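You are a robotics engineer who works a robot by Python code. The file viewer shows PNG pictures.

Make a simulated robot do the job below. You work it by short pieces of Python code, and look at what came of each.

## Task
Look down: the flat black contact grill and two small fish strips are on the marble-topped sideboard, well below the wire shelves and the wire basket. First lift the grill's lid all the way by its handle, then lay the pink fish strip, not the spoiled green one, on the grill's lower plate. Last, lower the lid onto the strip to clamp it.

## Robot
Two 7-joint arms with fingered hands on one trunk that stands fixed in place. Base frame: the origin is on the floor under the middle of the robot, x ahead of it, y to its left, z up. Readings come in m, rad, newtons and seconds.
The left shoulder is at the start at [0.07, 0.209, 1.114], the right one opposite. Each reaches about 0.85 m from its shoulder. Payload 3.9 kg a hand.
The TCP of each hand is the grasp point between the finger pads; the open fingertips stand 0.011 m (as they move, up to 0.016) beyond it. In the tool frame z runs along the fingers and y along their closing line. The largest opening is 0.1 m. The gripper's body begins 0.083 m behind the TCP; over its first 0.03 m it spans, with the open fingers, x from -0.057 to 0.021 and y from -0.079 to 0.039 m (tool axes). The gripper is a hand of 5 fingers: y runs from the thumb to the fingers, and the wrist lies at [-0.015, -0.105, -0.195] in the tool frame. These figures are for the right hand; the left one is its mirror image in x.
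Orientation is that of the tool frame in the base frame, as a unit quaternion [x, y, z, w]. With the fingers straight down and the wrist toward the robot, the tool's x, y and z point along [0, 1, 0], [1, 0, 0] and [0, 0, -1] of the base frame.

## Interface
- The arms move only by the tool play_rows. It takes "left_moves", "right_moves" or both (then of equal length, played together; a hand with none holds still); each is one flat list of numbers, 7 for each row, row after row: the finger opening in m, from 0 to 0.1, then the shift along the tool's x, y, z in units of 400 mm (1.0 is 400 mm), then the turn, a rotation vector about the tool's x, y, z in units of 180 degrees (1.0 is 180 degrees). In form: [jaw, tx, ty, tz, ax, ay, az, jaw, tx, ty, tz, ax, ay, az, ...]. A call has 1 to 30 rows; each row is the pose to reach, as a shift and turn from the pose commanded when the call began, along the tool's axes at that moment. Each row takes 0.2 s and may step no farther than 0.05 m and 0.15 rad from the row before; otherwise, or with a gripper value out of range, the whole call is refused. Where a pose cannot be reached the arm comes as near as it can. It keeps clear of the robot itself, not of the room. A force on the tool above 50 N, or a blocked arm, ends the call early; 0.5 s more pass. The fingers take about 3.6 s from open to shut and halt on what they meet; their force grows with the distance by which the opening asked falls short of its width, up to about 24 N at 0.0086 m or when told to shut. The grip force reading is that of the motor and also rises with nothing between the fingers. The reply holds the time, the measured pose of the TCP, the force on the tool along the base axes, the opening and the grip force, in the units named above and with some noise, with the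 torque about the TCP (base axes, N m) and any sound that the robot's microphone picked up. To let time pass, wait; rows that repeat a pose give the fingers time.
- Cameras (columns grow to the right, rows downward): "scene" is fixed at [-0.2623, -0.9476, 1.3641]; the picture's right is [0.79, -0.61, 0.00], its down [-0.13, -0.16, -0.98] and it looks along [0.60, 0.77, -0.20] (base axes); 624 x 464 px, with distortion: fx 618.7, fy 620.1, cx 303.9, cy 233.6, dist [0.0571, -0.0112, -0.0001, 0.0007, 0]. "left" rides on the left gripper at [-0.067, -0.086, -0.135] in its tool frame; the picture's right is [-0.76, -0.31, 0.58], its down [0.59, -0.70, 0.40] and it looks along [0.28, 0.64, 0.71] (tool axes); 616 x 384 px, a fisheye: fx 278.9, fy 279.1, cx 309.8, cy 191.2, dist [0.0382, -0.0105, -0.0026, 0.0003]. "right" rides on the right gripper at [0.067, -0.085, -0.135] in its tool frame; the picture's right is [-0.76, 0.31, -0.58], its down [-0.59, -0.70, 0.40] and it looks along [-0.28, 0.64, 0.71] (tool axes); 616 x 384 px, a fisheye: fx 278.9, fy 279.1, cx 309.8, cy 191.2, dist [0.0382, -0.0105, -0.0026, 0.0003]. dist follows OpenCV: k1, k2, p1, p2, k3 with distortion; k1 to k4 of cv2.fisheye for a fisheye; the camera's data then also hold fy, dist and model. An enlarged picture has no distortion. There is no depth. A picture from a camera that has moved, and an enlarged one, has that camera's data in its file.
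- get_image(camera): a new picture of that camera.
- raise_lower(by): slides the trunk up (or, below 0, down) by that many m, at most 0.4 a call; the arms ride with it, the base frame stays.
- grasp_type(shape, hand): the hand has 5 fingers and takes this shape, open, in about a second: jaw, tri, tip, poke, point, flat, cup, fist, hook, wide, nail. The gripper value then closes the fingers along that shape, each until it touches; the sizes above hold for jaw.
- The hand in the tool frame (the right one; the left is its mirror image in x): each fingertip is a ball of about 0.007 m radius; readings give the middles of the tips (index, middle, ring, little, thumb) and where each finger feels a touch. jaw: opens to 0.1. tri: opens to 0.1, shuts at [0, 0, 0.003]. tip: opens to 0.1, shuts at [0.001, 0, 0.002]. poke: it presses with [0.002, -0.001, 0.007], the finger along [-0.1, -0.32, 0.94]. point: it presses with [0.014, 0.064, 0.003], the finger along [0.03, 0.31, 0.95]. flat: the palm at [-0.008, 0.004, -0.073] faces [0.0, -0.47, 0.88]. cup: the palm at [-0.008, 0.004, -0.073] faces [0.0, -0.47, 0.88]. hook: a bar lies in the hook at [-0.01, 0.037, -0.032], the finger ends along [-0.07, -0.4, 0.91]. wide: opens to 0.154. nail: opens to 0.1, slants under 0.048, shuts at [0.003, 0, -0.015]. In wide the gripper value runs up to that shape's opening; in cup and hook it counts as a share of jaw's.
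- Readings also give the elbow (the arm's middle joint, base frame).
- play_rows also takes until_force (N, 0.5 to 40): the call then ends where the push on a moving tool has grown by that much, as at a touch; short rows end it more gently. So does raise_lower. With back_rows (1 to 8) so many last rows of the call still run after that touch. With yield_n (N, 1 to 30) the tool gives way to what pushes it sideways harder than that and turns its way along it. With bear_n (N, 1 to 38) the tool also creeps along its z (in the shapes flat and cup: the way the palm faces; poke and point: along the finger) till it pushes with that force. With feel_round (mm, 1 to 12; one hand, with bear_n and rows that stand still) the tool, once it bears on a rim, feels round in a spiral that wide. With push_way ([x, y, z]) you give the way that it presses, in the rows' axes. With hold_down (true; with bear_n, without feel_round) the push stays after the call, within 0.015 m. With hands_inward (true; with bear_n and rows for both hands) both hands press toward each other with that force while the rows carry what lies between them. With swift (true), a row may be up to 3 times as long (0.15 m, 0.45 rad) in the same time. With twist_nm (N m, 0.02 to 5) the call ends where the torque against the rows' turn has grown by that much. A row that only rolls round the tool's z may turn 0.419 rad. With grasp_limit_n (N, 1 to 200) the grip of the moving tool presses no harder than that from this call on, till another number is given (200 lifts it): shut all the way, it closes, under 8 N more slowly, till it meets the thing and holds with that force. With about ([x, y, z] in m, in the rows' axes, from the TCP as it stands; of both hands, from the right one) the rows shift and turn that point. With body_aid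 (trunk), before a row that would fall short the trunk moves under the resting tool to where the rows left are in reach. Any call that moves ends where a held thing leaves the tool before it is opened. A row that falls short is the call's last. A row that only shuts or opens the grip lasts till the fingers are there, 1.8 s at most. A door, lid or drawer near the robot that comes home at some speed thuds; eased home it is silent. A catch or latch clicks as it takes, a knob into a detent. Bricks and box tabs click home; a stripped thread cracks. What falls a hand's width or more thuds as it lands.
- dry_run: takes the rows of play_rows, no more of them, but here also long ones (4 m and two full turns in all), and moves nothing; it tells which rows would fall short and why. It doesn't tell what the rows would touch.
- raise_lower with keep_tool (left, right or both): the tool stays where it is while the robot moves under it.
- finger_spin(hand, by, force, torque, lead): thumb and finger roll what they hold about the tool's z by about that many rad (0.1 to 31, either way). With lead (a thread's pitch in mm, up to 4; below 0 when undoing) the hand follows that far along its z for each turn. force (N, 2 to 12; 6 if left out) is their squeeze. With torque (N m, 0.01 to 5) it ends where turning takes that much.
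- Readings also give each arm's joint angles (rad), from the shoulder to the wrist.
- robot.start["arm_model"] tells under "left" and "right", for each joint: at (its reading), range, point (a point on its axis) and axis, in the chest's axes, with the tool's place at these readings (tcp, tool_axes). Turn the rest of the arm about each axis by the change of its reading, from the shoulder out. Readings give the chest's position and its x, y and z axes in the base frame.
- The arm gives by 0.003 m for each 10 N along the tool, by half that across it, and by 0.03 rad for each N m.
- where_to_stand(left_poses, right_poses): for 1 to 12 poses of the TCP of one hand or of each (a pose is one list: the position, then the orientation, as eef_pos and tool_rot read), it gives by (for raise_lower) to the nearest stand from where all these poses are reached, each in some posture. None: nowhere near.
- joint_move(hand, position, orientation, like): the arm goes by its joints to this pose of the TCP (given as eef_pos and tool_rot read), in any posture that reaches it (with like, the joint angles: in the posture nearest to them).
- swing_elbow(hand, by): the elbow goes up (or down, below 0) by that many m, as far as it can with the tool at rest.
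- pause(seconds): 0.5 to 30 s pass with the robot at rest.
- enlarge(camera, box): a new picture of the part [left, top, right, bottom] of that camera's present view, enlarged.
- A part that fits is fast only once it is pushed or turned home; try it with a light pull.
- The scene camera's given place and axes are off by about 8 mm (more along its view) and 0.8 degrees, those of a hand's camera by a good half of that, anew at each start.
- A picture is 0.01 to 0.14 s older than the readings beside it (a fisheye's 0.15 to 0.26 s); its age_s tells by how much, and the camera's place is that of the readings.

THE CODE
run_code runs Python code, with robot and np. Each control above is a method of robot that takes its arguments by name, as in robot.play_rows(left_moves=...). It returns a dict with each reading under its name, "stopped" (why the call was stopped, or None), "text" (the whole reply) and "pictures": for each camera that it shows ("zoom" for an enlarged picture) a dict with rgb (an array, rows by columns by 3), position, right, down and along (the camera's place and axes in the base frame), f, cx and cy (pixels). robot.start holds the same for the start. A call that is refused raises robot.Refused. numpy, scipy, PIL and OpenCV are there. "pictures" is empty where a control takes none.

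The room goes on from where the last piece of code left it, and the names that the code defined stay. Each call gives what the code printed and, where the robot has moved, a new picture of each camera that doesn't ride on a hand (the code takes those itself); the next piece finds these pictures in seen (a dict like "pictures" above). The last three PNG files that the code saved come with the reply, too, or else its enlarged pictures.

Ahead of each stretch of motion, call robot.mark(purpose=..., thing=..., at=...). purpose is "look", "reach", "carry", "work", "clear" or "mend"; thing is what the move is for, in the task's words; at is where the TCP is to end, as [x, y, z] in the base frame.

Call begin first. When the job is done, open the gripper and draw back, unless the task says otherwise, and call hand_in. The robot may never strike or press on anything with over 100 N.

Request:
begin()

```text
The code runs in /workdir/runs/start0.
clock: 0.0
left_eef_pos: [0.4068, 0.1462, 1.358]
left_tool_rot: [0.695, 0.719, 0.0, 0.0]
left_ft_force: [-0.8, 0.0, -0.8]
left_ft_torque: [0.02, 0.01, 0.0]
left_gripper_width: 0.0998
left_gripper_force: 0.1
left_shape: jaw
left_fingertips: [[-0.005, 0.0551, 0.0008], [0.0119, 0.0572, 0.0039], [0.028, 0.0575, -0.0002], [0.0419, 0.0532, -0.0206], [0.0005, -0.0574, 0.0027]]
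left_joint angles: [2.96, 0.665, 1.15, 1.503, -0.309, -2.103, 1.489]
left_elbow: [0.1275, 0.3648, 1.3506]
right_eef_pos: [0.4154, -0.1207, 1.3125]
right_tool_rot: [0.696, 0.718, 0.001, -0.002]
right_ft_force: [-1.0, -0.2, 0.4]
right_ft_torque: [-0.02, 0.02, 0.0]
right_gripper_width: 0.1
right_gripper_force: 0.0
right_shape: jaw
right_fingertips: [[0.006, 0.0548, 0.0002], [-0.0104, 0.0576, 0.0043], [-0.028, 0.0568, -0.0008], [-0.043, 0.0533, -0.0212], [0.0003, -0.0584, 0.0028]]
right_joint angles: [2.674, 0.754, 1.466, 1.66, 1.189, 2.154, -2.99]
right_elbow: [0.1794, -0.3883, 1.3186]
trunk travel left (down, up): [-0.756, 0.084]
chest position: [0.0009, 0.0001, 1.1139]
chest axes: [[1.0, 0.0, 0.0], [0.0, 1.0, 0.0], [0.0, 0.0, 1.0]]
at 0 s; pictures: scene
```

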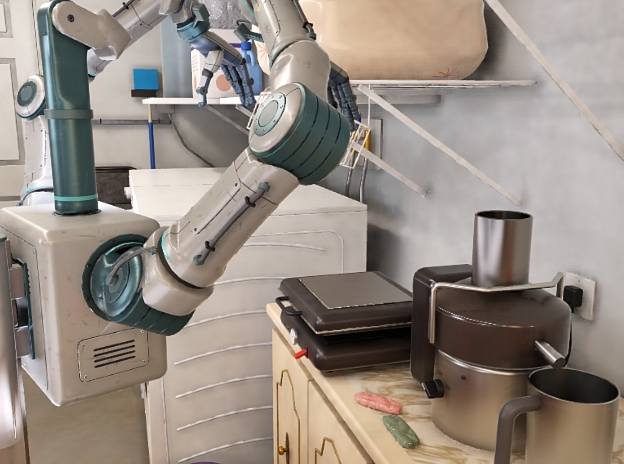

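```python
from PIL import Image
import cv2
def save(p, name, scale=1):
    im = Image.fromarray(np.asarray(p['rgb']).astype(np.uint8))
    if scale!=1: im = im.resize((int(im.width*scale), int(im.height*scale)), Image.LANCZOS)
    im.save(name)
print(robot.start.keys())
print(robot.start['arm_model'])
for c in ['left','right']:
    r = robot.get_image(camera=c)
    p = r['pictures'][c]
    print({k:v for k,v in p.items() if k!='rgb'})
    save(p, c+'.png', 2)
    globals()['p0_'+c]=p
r = robot.enlarge(camera='scene', box=[250,240,470,464])
z0 = r['pictures']['zoom']
print({k:v for k,v in z0.items() if k!='rgb'}, z0['rgb'].shape)
save(z0,'z0.png')
print({k:v for k,v in robot.start['pictures']['scene'].items() if k!='rgb'})
```

```text
dict_keys(['stopped', 'text', 'clock', 'left_eef_pos', 'left_tool_rot', 'left_ft_force', 'left_ft_torque', 'left_gripper_width', 'left_gripper_force', 'left_shape', 'left_fingertips', 'left_joint angles', 'left_elbow', 'right_eef_pos', 'right_tool_rot', 'right_ft_force', 'right_ft_torque', 'right_gripper_width', 'right_gripper_force', 'right_shape', 'right_fingertips', 'right_joint angles', 'right_elbow', 'trunk travel left (down, up)', 'chest position', 'chest axes', 'pictures', 'arm_model'])
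{'left': {'at': [2.96008, 0.66532, 1.15017, 1.50203, -0.3084, -2.1033, 1.48911], 'range': [[-1.15192, 2.96706], [-0.40143, 2.56563], [-2.56563, 2.56563], [0.03491, 2.51327], [-2.86234, 2.86234], [-2.86234, 2.86234], [-3.00197, 3.00197]], 'point': [[0.07, 0.1395, 0.0], [0.07, 0.2087, 0.0], [0.0823, 0.2621, 0.0669], [0.1258, 0.3653, 0.2372], [0.1842, 0.3123, 0.3166], [0.3015, 0.158, 0.4386], [0.3346, 0.159, 0.3946]], 'axis': [[0.0, -1.0, 0.0], [-0.9836, 0.0, 0.1805], [-0.142, -0.6172, -0.7738], [0.8523, 0.3213, -0.4127], [-0.5119, 0.674, -0.5325], [-0.9874, -0.1028, -0.12], [-0.6016, -0.0195, 0.7986]], 'slides': [False, False, False, False, False, False, False], 'tcp': [0.4071, 0.1464, 0.2436], 'tool_axes': [[-0.0324, 0.9995, 0.0], [0.9995, 0.0324, 0.0001], [0.0001, 0.0, -1.0]]}, 'right': {'at': [2.67454, 0.75416, 1.46677, 1.66068, 1.18944, 2.15321, -2.99045], 'range': [[-1.15192, 2.96706], [-0.40143, 2.56563], [-2.56563, 2.56563], [0.03491, 2.51327], [-2.86234, 2.86234], [-2.86234, 2.86234], [-3.00197, 3.00197]], 'point': [[0.07, -0.1395, 0.0], [0.07, -0.2087, 0.0], [0.0983, -0.2679, 0.0563], [0.1764, -0.3845, 0.2042], [0.2268, -0.3184, 0.2789], [0.3112, -0.1389, 0.3936], [0.3442, -0.1377, 0.3496]], 'axis': [[0.0, -1.0, 0.0], [0.8929, 0.0, -0.4502], [0.3281, -0.6847, 0.6508], [-0.8561, 0.0757, 0.5112], [0.3682, 0.7834, 0.5007], [0.1687, 0.8632, -0.4758], [0.6005, 0.0215, -0.7994]], 'slides': [False, False, False, False, False, False, False], 'tcp': [0.4156, -0.12, 0.1985], 'tool_axes': [[-0.032, 0.9995, 0.0028], [0.9995, 0.032, -0.0012], [-0.0013, 0.0028, -1.0]]}}
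{'position': array([0.3222, 0.0761, 1.4909]), 'right': array([-0.2818, -0.7667, -0.5769]), 'down': array([-0.7219,  0.5654, -0.3989]), 'along': array([ 0.632 ,  0.304 , -0.7129]), 'f': 278.9, 'cx': 309.8, 'cy': 191.2, 'fy': 279.1, 'dist': array([ 0.0382, -0.0105, -0.0026,  0.0003]), 'model': 'fisheye', 'age_s': 0.176}
{'position': array([ 0.3276, -0.0559,  1.4475]), 'right': array([ 0.3317, -0.7478,  0.5751]), 'down': array([-0.6837, -0.6107, -0.3996]), 'along': array([ 0.6501, -0.2607, -0.7138]), 'f': 278.9, 'cx': 309.8, 'cy': 191.2, 'fy': 279.1, 'dist': array([ 0.0382, -0.0105, -0.0026,  0.0003]), 'model': 'fisheye', 'age_s': 0.206}
{'position': array([-0.2623, -0.9476,  1.3641]), 'right': array([ 0.7887, -0.6148,  0.    ]), 'down': array([-0.126 , -0.1616, -0.9788]), 'along': array([ 0.6017,  0.772 , -0.2049]), 'f': 1279.1, 'cx': 196.7, 'cy': -13.2, 'age_s': 0.041} (458, 624, 3)
{'position': array([-0.2623, -0.9476,  1.3641]), 'right': array([ 0.7887, -0.6148,  0.    ]), 'down': array([-0.126 , -0.1616, -0.9788]), 'along': array([ 0.6017,  0.772 , -0.2049]), 'f': 618.7, 'cx': 303.9, 'cy': 233.6, 'fy': 620.1, 'dist': array([ 0.0571, -0.0112, -0.0001,  0.0007,  0.    ]), 'model': 'radial', 'age_s': 0.041}
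at 0 s; pictures: left.png, right.png, z0.png
```

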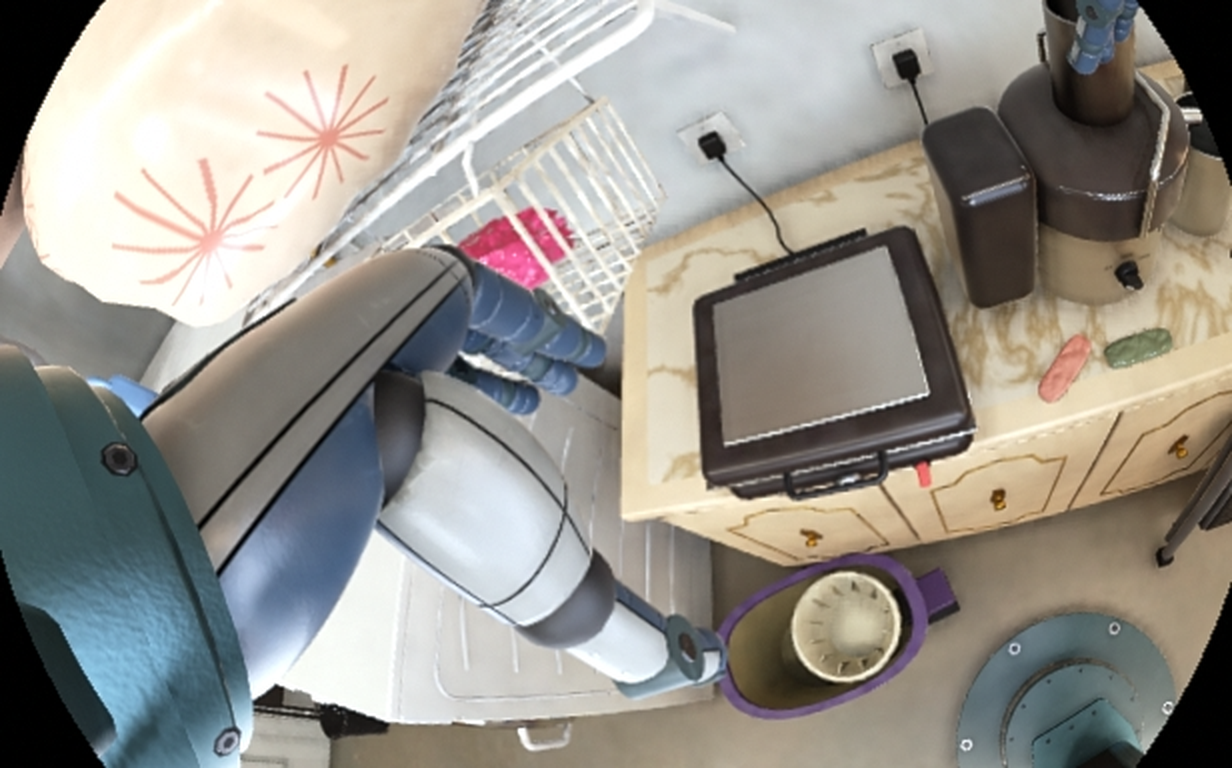

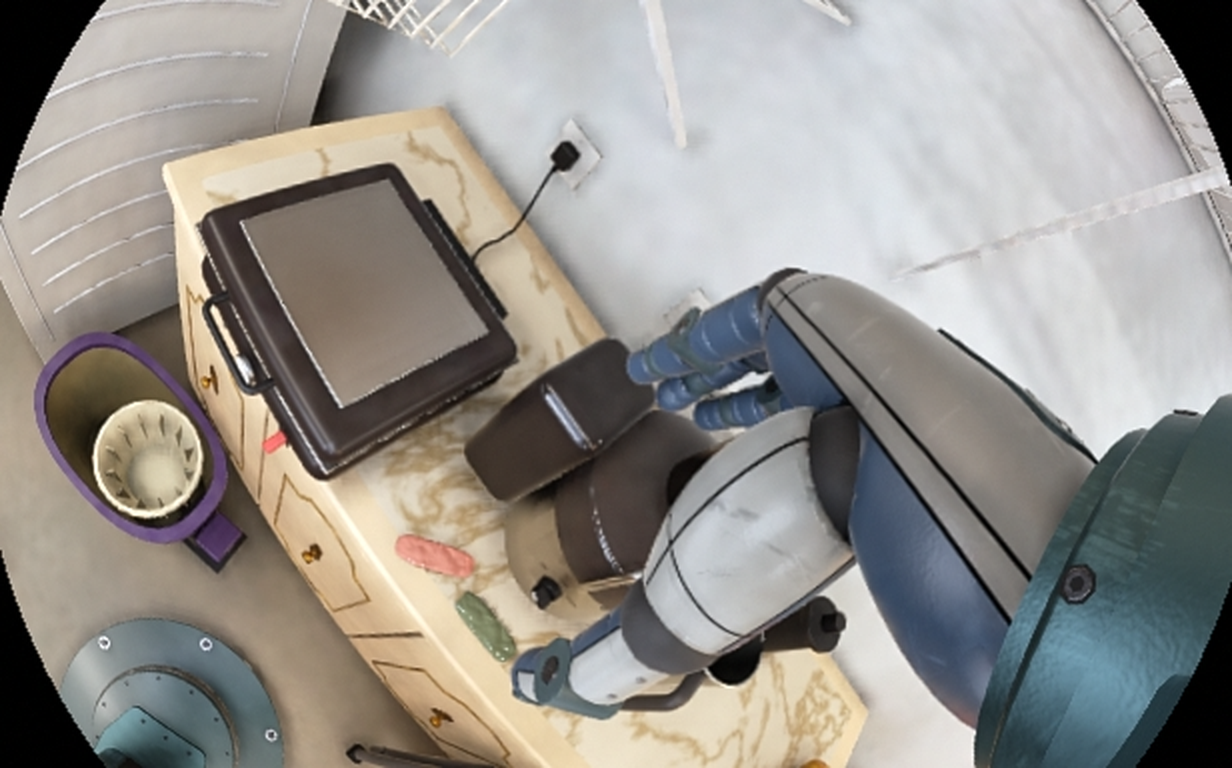

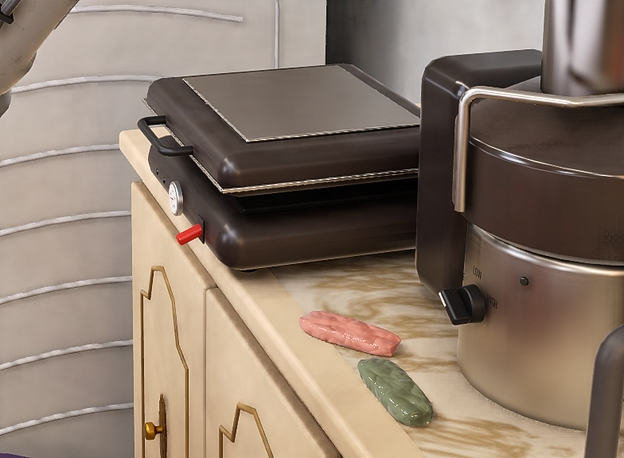

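```python
def zoom(cam, box, name=None, scale=1):
    r = robot.enlarge(camera=cam, box=box)
    z = r['pictures']['zoom']
    if name: save(z, name, scale)
    return z
zs = zoom('scene',[260,260,420,380],'zs.png',2)
zl = zoom('left',[330,100,510,260],'zl.png',2)
zr = zoom('right',[85,70,270,250],'zr.png',2)
for z in (zs,zl,zr): print({k:v for k,v in z.items() if k!='rgb'}, z['rgb'].shape)
```

```text
{'position': array([-0.2623, -0.9476,  1.3641]), 'right': array([ 0.7887, -0.6148,  0.    ]), 'down': array([-0.126 , -0.1616, -0.9788]), 'along': array([ 0.6017,  0.772 , -0.2049]), 'f': 2377.6, 'cx': 173.8, 'cy': -101.0, 'age_s': 0.041} (458, 624, 3)
{'position': array([0.3222, 0.0761, 1.4909]), 'right': array([-0.2818, -0.7667, -0.5769]), 'down': array([-0.7219,  0.5654, -0.3989]), 'along': array([ 0.632 ,  0.304 , -0.7129]), 'f': 753.6, 'cx': -55.0, 'cy': 347.6, 'age_s': 0.176} (616, 616, 3)
{'position': array([ 0.3276, -0.0559,  1.4475]), 'right': array([ 0.3317, -0.7478,  0.5751]), 'down': array([-0.6837, -0.6107, -0.3996]), 'along': array([ 0.6501, -0.2607, -0.7138]), 'f': 645.3, 'cx': 708.7, 'cy': 411.9, 'age_s': 0.206} (616, 616, 3)
at 0 s; pictures: zs.png, zl.png, zr.png
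```

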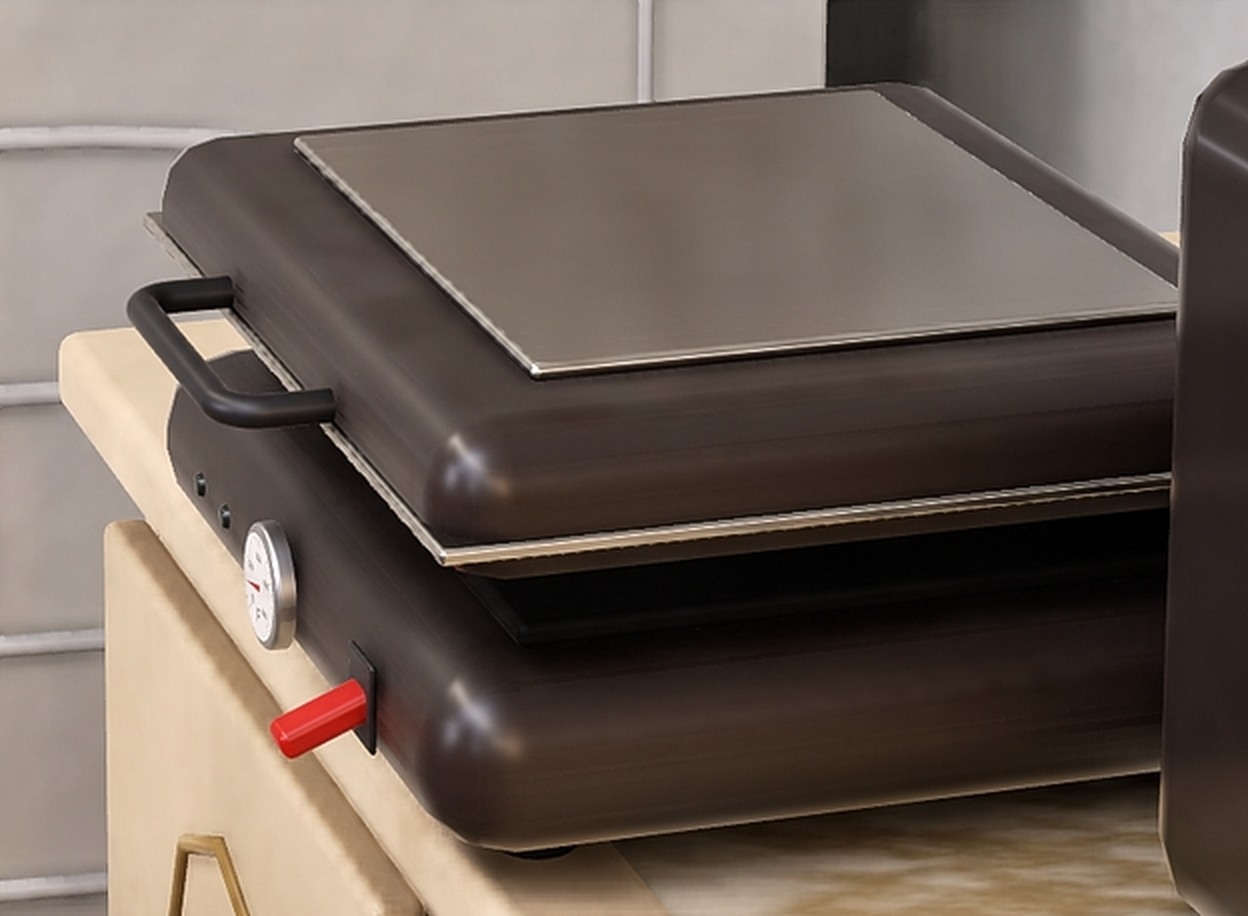

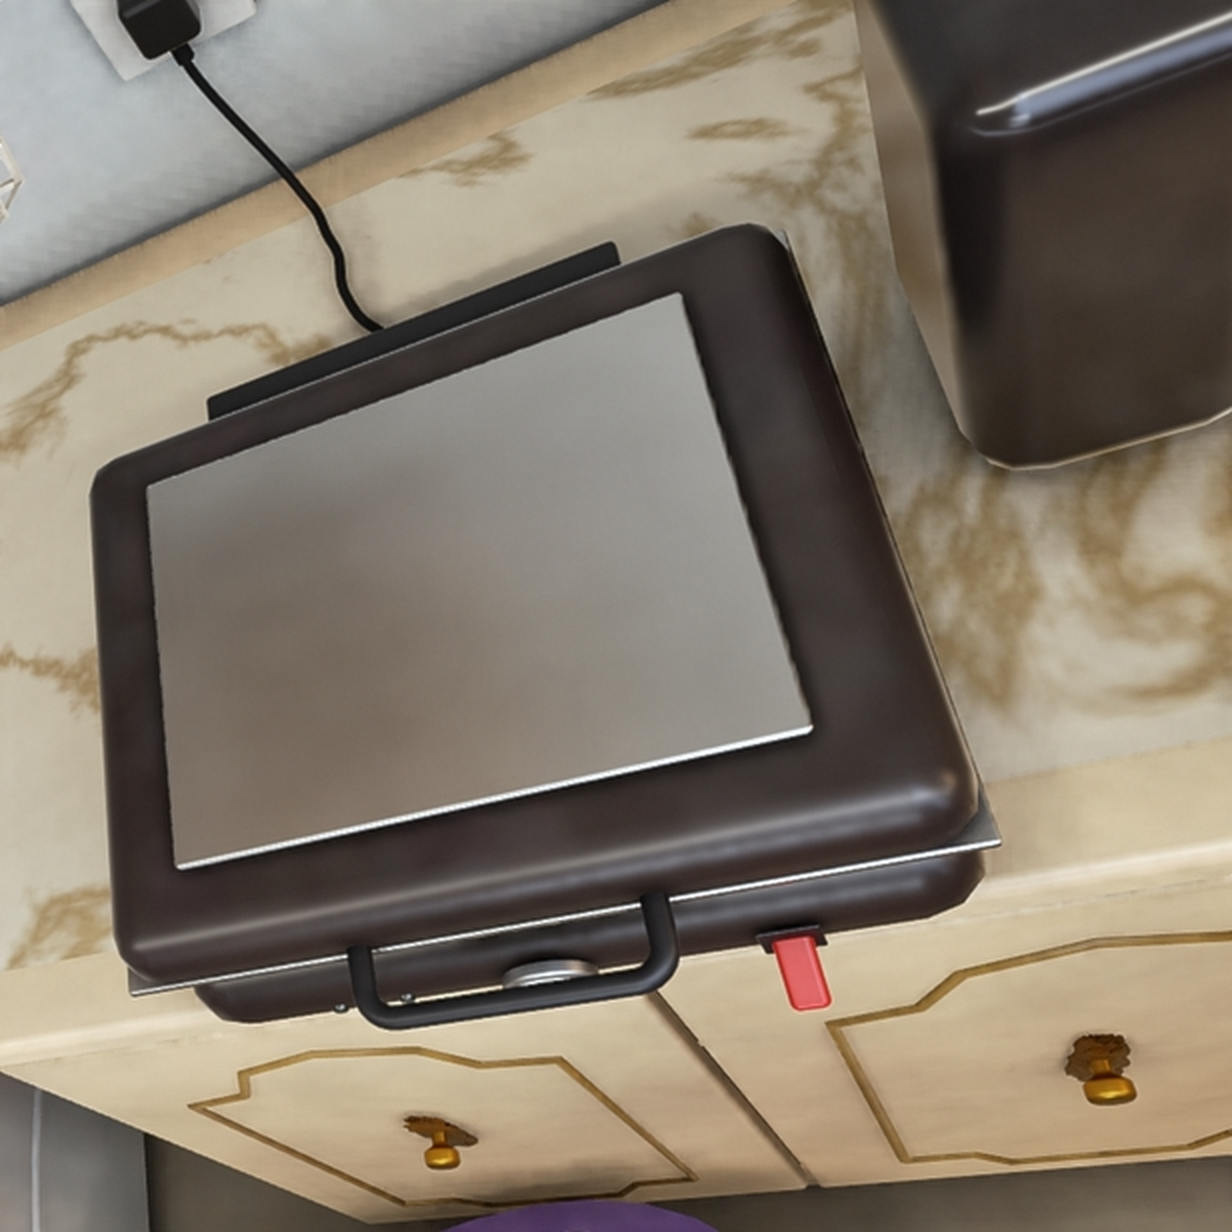

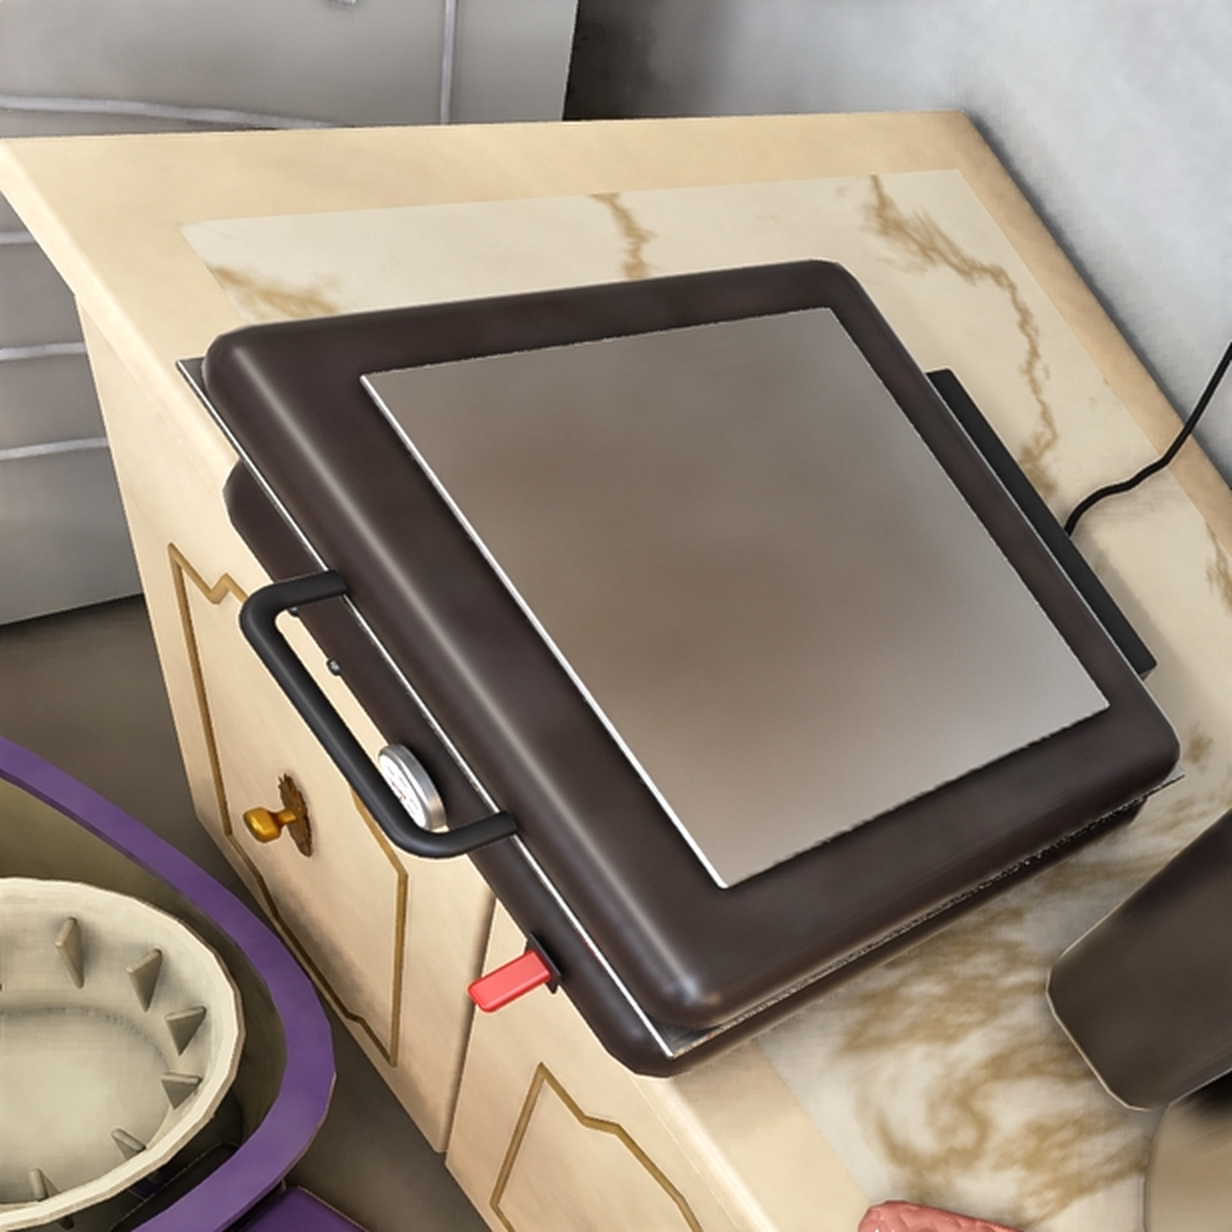

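```python
np.set_printoptions(precision=4, suppress=True)
def ray(p, u, v, s=1):
    u=(u+0.5)/s-0.5; v=(v+0.5)/s-0.5
    fx=p['f']; fy=p.get('fy',fx)
    K=np.array([[fx,0,p['cx']],[0,fy,p['cy']],[0,0,1.]])
    m=p.get('model')
    if m=='fisheye':
        xy=cv2.fisheye.undistortPoints(np.array([[[u,v]]],float),K,np.array(p['dist'],float))[0,0]
    elif m=='radial':
        xy=cv2.undistortPoints(np.array([[[u,v]]],float),K,np.array(p['dist'],float))[0,0]
    else: xy=[(u-p['cx'])/fx,(v-p['cy'])/fy]
    d=np.array(p['right'])*xy[0]+np.array(p['down'])*xy[1]+np.array(p['along'])
    return np.array(p['position'],float), d/np.linalg.norm(d)
def proj(p,X,s=1):
    X=np.atleast_2d(X)-p['position']
    c=np.stack([X@p['right'],X@p['down'],X@p['along']],1)
    fx=p['f']; fy=p.get('fy',fx)
    K=np.array([[fx,0,p['cx']],[0,fy,p['cy']],[0,0,1.]])
    m=p.get('model')
    if m=='fisheye':
        uv=cv2.fisheye.projectPoints(c[None].astype(float),np.zeros(3),np.zeros(3),K,np.array(p['dist'],float))[0][0]
    elif m=='radial':
        uv=cv2.projectPoints(c.astype(float),np.zeros(3),np.zeros(3),K,np.array(p['dist'],float))[0][:,0]
    else: uv=np.stack([c[:,0]/c[:,2]*fx+p['cx'],c[:,1]/c[:,2]*fy+p['cy']],1)
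    return (uv+0.5)*s-0.5
def tri(rays):
    A=np.zeros((3,3));b=np.zeros(3)
    for o,d in rays:
        M=np.eye(3)-np.outer(d,d);A+=M;b+=M@o
    X=np.linalg.solve(A,b)
    return X,[round(float(np.linalg.norm(np.cross(X-o,d)))*1000,1) for o,d in rays]
def onz(r,z):
    o,d=r; return o+d*(z-o[2])/d[2]
pts={
'topFL':[(297,140),(176,865),(362,377)],
'topFR':[(537,371),(811,728),(723,886)],
'topBL':[(873,90),(148,487),(829,308)],
'topBR':[None,(681,294),(1109,706)],
'rimFL':[(146,215),(131,993),(178,362)],
'rimFR':[(443,553),(999,843),(672,1056)],
'rimBR':[None,(786,231),(1184,774)],
'hL':[(231,292),(359,950),(340,582)],
'hR':[(332,405),(653,898),(512,824)],
'hcL':[(143,305),(378,1013),(255,615)],
'hcR':[(222,408),(660,974),(420,843)],
'red':[(280,738),(812,1005),(478,998)],
'hingeL':[None,(208,398),(947,369)],
'hingeR':[None,(614,241),(1156,663)],
}
P={}
for k,v in pts.items():
    rs=[ray(z,*uv,2) for z,uv in zip((zs,zl,zr),v) if uv]
    X,e=tri(rs);P[k]=X
    print(k,X,e, tri(rs[-2:]))
zs2=zoom('scene',[335,375,445,460],'zs2.png',2)
zl2=zoom('left',[500,140,600,220],'zl2.png',2)
zr2=zoom('right',[185,250,275,340],'zr2.png',2)
```

```text
topFL [0.627  0.2155 0.9469] [2.8, 6.4, 4.2] (array([0.6295, 0.2157, 0.945 ]), [5.2, 5.2])
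topFR [ 0.5431 -0.0008  0.9445] [1.6, 4.8, 3.6] (array([ 0.5446, -0.0012,  0.9427]), [4.2, 4.2])
topBL [0.8078 0.144  0.9473] [0.7, 4.4, 5.1] (array([0.809 , 0.1446, 0.9455]), [4.8, 4.8])
topBR [ 0.7238 -0.0723  0.9445] [4.1, 4.1] (array([ 0.7238, -0.0723,  0.9445]), [4.1, 4.1])
rimFL [0.6056 0.2678 0.9134] [3.5, 6.5, 3.7] (array([0.6076, 0.2674, 0.9126]), [5.0, 5.0])
rimFR [ 0.4917 -0.0247  0.9111] [2.3, 4.9, 3.3] (array([ 0.4948, -0.0258,  0.9043]), [3.9, 3.9])
rimBR [ 0.7419 -0.1239  0.9147] [3.9, 3.9] (array([ 0.7419, -0.1239,  0.9147]), [3.9, 3.9])
hL [0.5683 0.1722 0.9184] [2.6, 5.5, 3.5] (array([0.5713, 0.1727, 0.9143]), [4.4, 4.4])
hR [0.5291 0.0715 0.9178] [2.4, 5.3, 3.8] (array([0.5333, 0.0718, 0.9092]), [4.3, 4.3])
hcL [0.5411 0.1784 0.9183] [3.9, 7.0, 4.0] (array([0.5436, 0.178 , 0.9163]), [5.3, 5.3])
hcR [0.5037 0.086  0.919 ] [4.7, 5.9, 2.5] (array([0.5066, 0.0851, 0.9167]), [3.9, 3.9])
red [0.4945 0.0493 0.8337] [3.3, 6.0, 3.1] (array([0.4952, 0.0483, 0.8365]), [4.5, 4.5])
hingeL [0.8618 0.1001 0.9126] [5.6, 5.6] (array([0.8618, 0.1001, 0.9126]), [5.6, 5.6])
hingeR [ 0.7925 -0.0789  0.9114] [4.6, 4.6] (array([ 0.7925, -0.0789,  0.9114]), [4.6, 4.6])
at 0 s; pictures: zs2.png, zl2.png, zr2.png
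```

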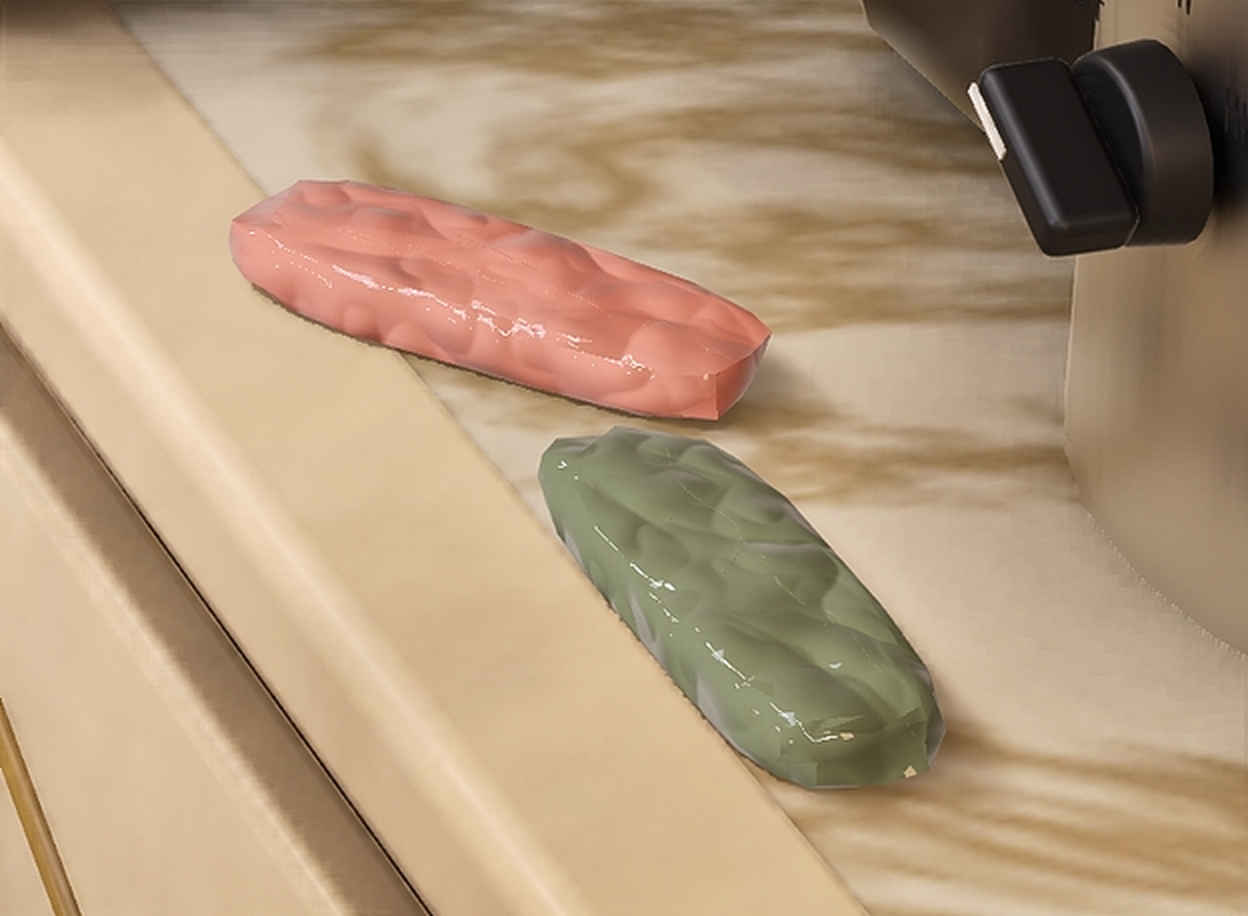

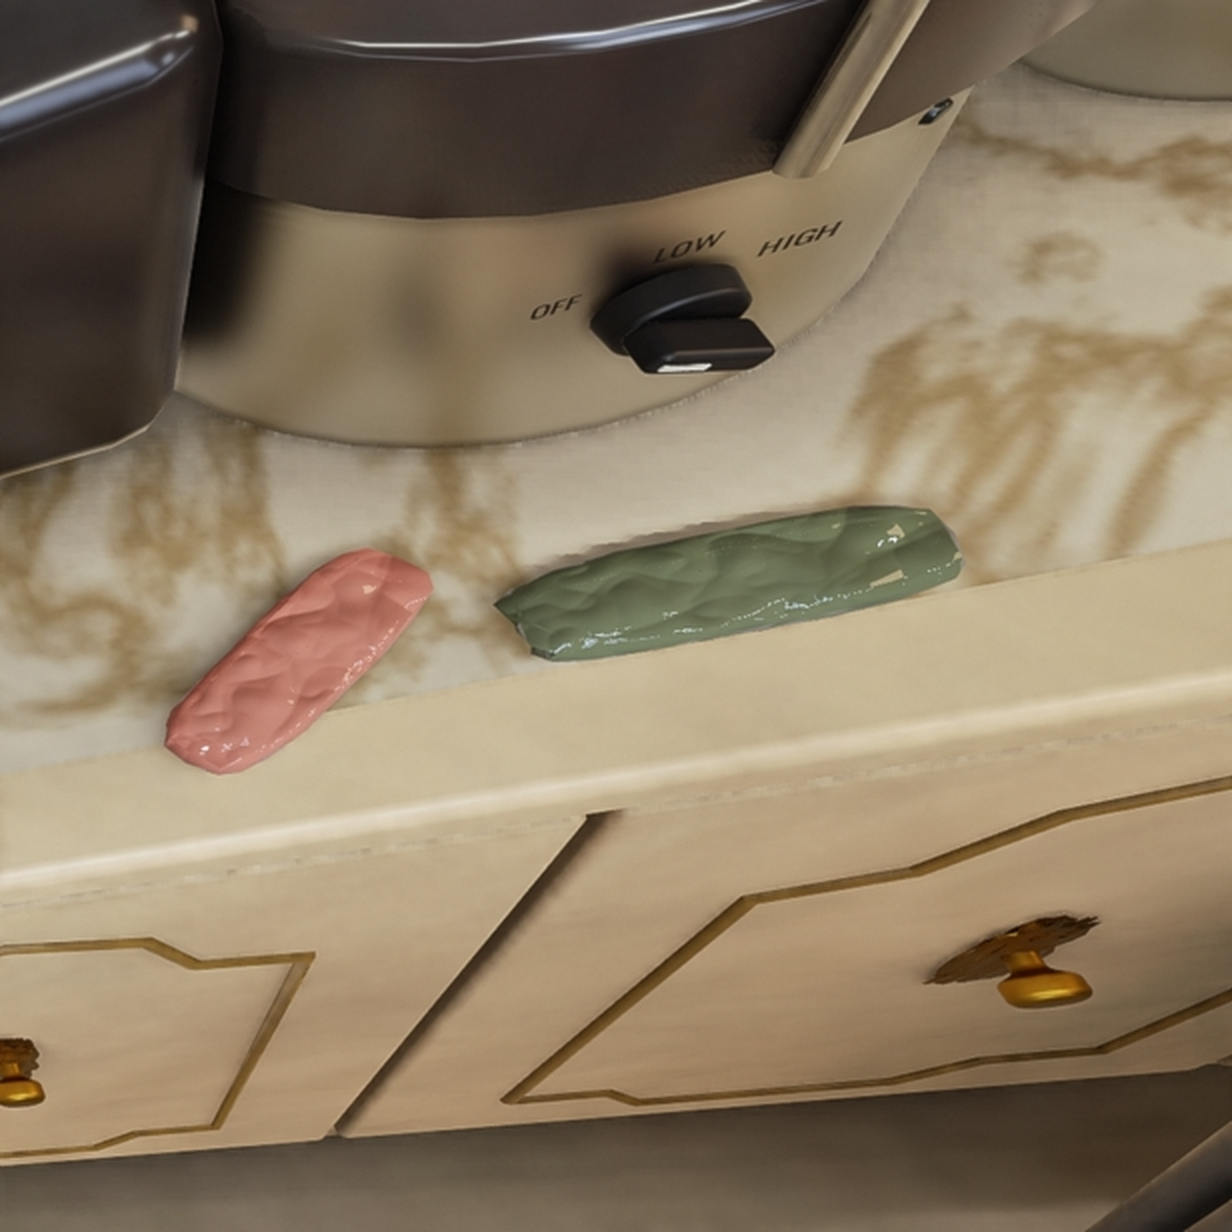

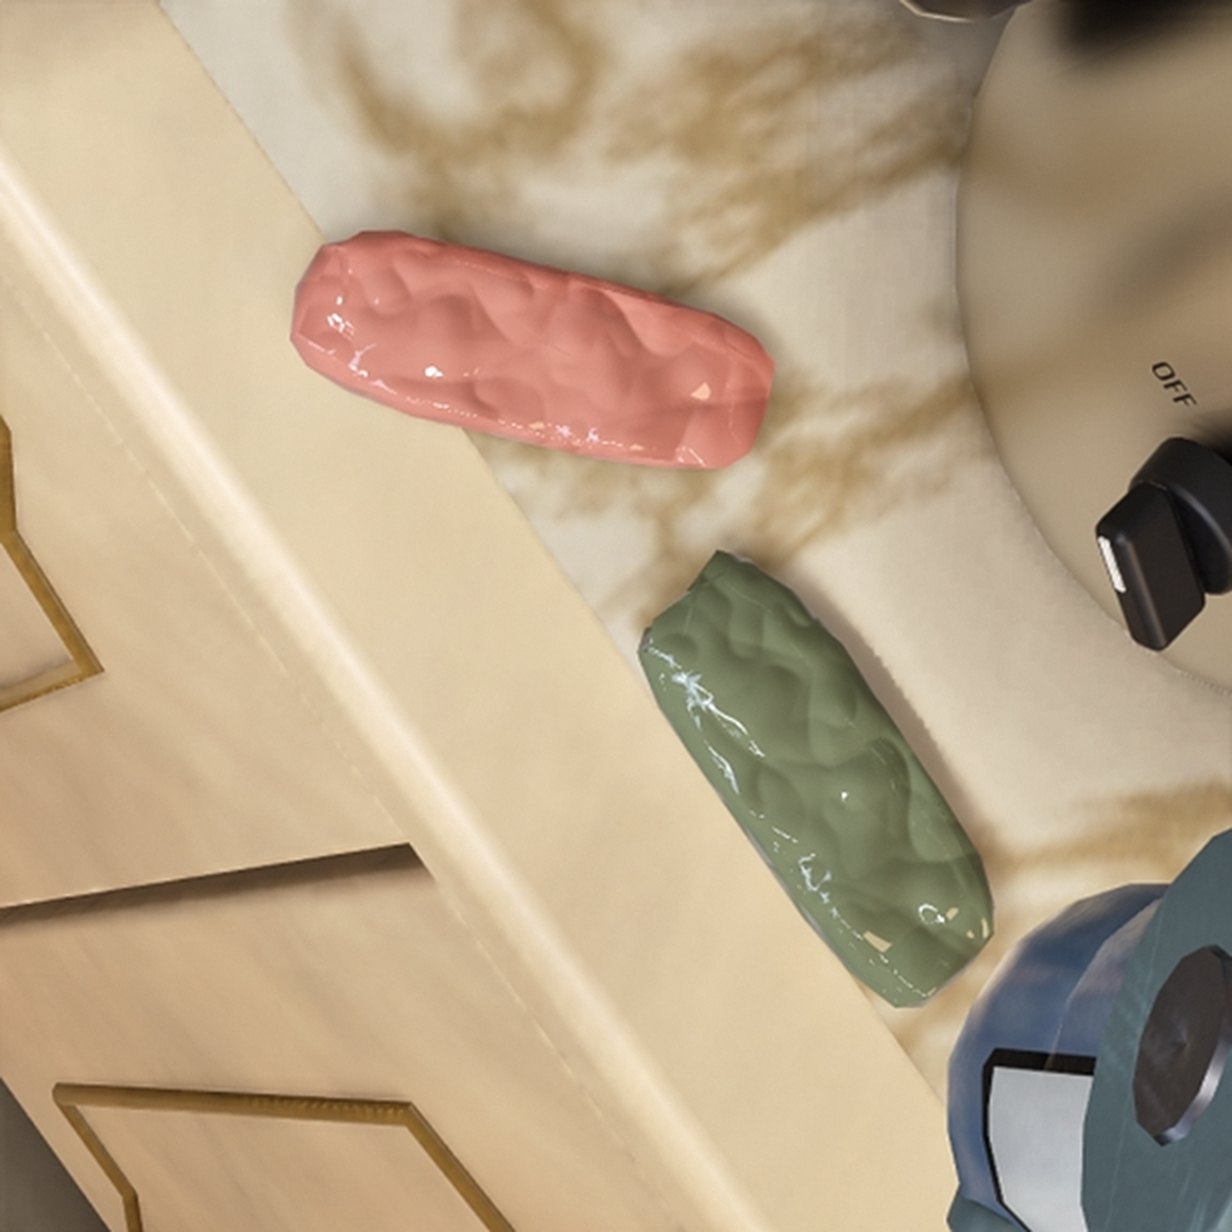

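```python
from scipy.spatial.transform import Rotation as Rot, Slerp
from scipy.optimize import least_squares
obs=[] # (name, camname, pic, u,v, s)
for k,v in pts.items():
    if k in('hcL','hcR','red'): continue
    for c,z,uv in zip(('scene','left','right'),(zs,zl,zr),v):
        if uv: obs.append((k,c,z,uv[0],uv[1],2))
pts2={
'knobw':[(986,120),(684,368),(1112,565)],
'doorc':[None,(313,954),(102,672)],
'doorc2':[None,(503,1102),(54,1084)],
'pinkE1':[(771,335),(387,555),(773,364)],
'greenE':[(615,428),(496,604),(720,551)],
}
for k,v in pts2.items():
    rs=[ray(z,*uv,2) for z,uv in zip((zs2,zl2,zr2),v) if uv]
    print(k,tri(rs))
    if k in ('pinkE1',): continue
    for c,z,uv in zip(('scene','left','right'),(zs2,zl2,zr2),v):
        if uv: obs.append((k,c,z,uv[0],uv[1],2))
CAL={c:np.zeros(6) for c in ('scene','left','right')}
def corr(p,c,cal=None):
    x=(cal or CAL)[c]
    R=np.stack([p['right'],p['down'],p['along']],1)
    R2=R@Rot.from_rotvec(x[3:]).as_matrix()
    q=dict(p); q['position']=np.array(p['position'])+R@x[:3]; q['right'],q['down'],q['along']=R2.T
    return q
def BA(obs, extra=None):
    names=sorted({o[0] for o in obs})
    X0=[tri([ray(o[2],o[3],o[4],o[5]) for o in obs if o[0]==n])[0] for n in names]
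    def unpack(x):
        cal={c:x[6*i:6*i+6] for i,c in enumerate(('scene','left','right'))}
        return cal,{n:x[18+3*i:21+3*i] for i,n in enumerate(names)}
    def f(x):
        cal,X=unpack(x); r=[]
        for n,c,z,u,v,s in obs:
            r+=list((proj(corr(z,c,cal),X[n],s)[0]-[u,v])/s/z['f']/0.0012)
        r+=list(cal['scene']/np.array([.005,.005,.008,.008,.008,.008]))
        for c in('left','right'): r+=list(cal[c]/np.array([.003,.003,.004,.005,.005,.005]))
        if extra: r+=extra(X)
        return np.array(r)
    s=least_squares(f,np.r_[np.zeros(18),np.ravel(X0)])
    cal,X=unpack(s.x)
    print('rms',np.sqrt(np.mean(s.fun[:2*len(obs)]**2)), 'max',np.abs(s.fun[:2*len(obs)]).max())
    return cal,X
def extra(X):
    return [(X['topFL'][2]-X['topFR'][2])/.0005,(X['topBL'][2]-X['topBR'][2])/.0005,(X['rimFL'][2]-X['rimFR'][2])/.0005]
cal,X=BA(obs,extra)
print(cal)
for k in X: print(k,X[k])
CAL=cal
zs3=zoom('scene',[320,60,624,260],'zs3.png',2)
zl3=zoom('left',[170,0,380,180],'zl3.png',2)
zr3=zoom('right',[150,0,380,120],'zr3.png',2)
```

```text
knobw (array([ 0.5188, -0.2824,  0.8834]), [0.3, 3.6, 3.8])
doorc (array([ 0.4636, -0.1666,  0.6123]), [4.9, 4.9])
doorc2 (array([ 0.415 , -0.2758,  0.2505]), [5.5, 5.5])
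pinkE1 (array([ 0.5363, -0.2218,  0.816 ]), [0.6, 1.9, 2.5])
greenE (array([ 0.4998, -0.2282,  0.8156]), [5.1, 6.2, 2.2])
rms 0.5134996778838083 max 2.4529149458809596
{'scene': array([ 0.0017,  0.0034,  0.0033, -0.0038,  0.0019, -0.0057]), 'left': array([ 0.0004,  0.0015, -0.002 , -0.0054,  0.0017,  0.0006]), 'right': array([ 0.0012, -0.0014, -0.0002, -0.0007,  0.0031,  0.0038])}
doorc [ 0.4639 -0.1693  0.5986]
doorc2 [ 0.4142 -0.2813  0.2256]
greenE [ 0.5019 -0.2321  0.8089]
hL [0.5739 0.175  0.9069]
hR [0.5334 0.072  0.9067]
hingeL [0.8724 0.1017 0.9005]
hingeR [ 0.7987 -0.0807  0.9026]
knobw [ 0.5196 -0.2859  0.8769]
rimBR [ 0.7461 -0.126   0.9074]
rimFL [0.6126 0.2729 0.9014]
rimFR [ 0.4946 -0.026   0.9014]
topBL [0.8167 0.1465 0.9364]
topBR [ 0.7288 -0.0739  0.9364]
topFL [0.6341 0.2195 0.9354]
topFR [ 0.5466 -0.0014  0.9354]
at 0 s; pictures: zs3.png, zl3.png, zr3.png
```

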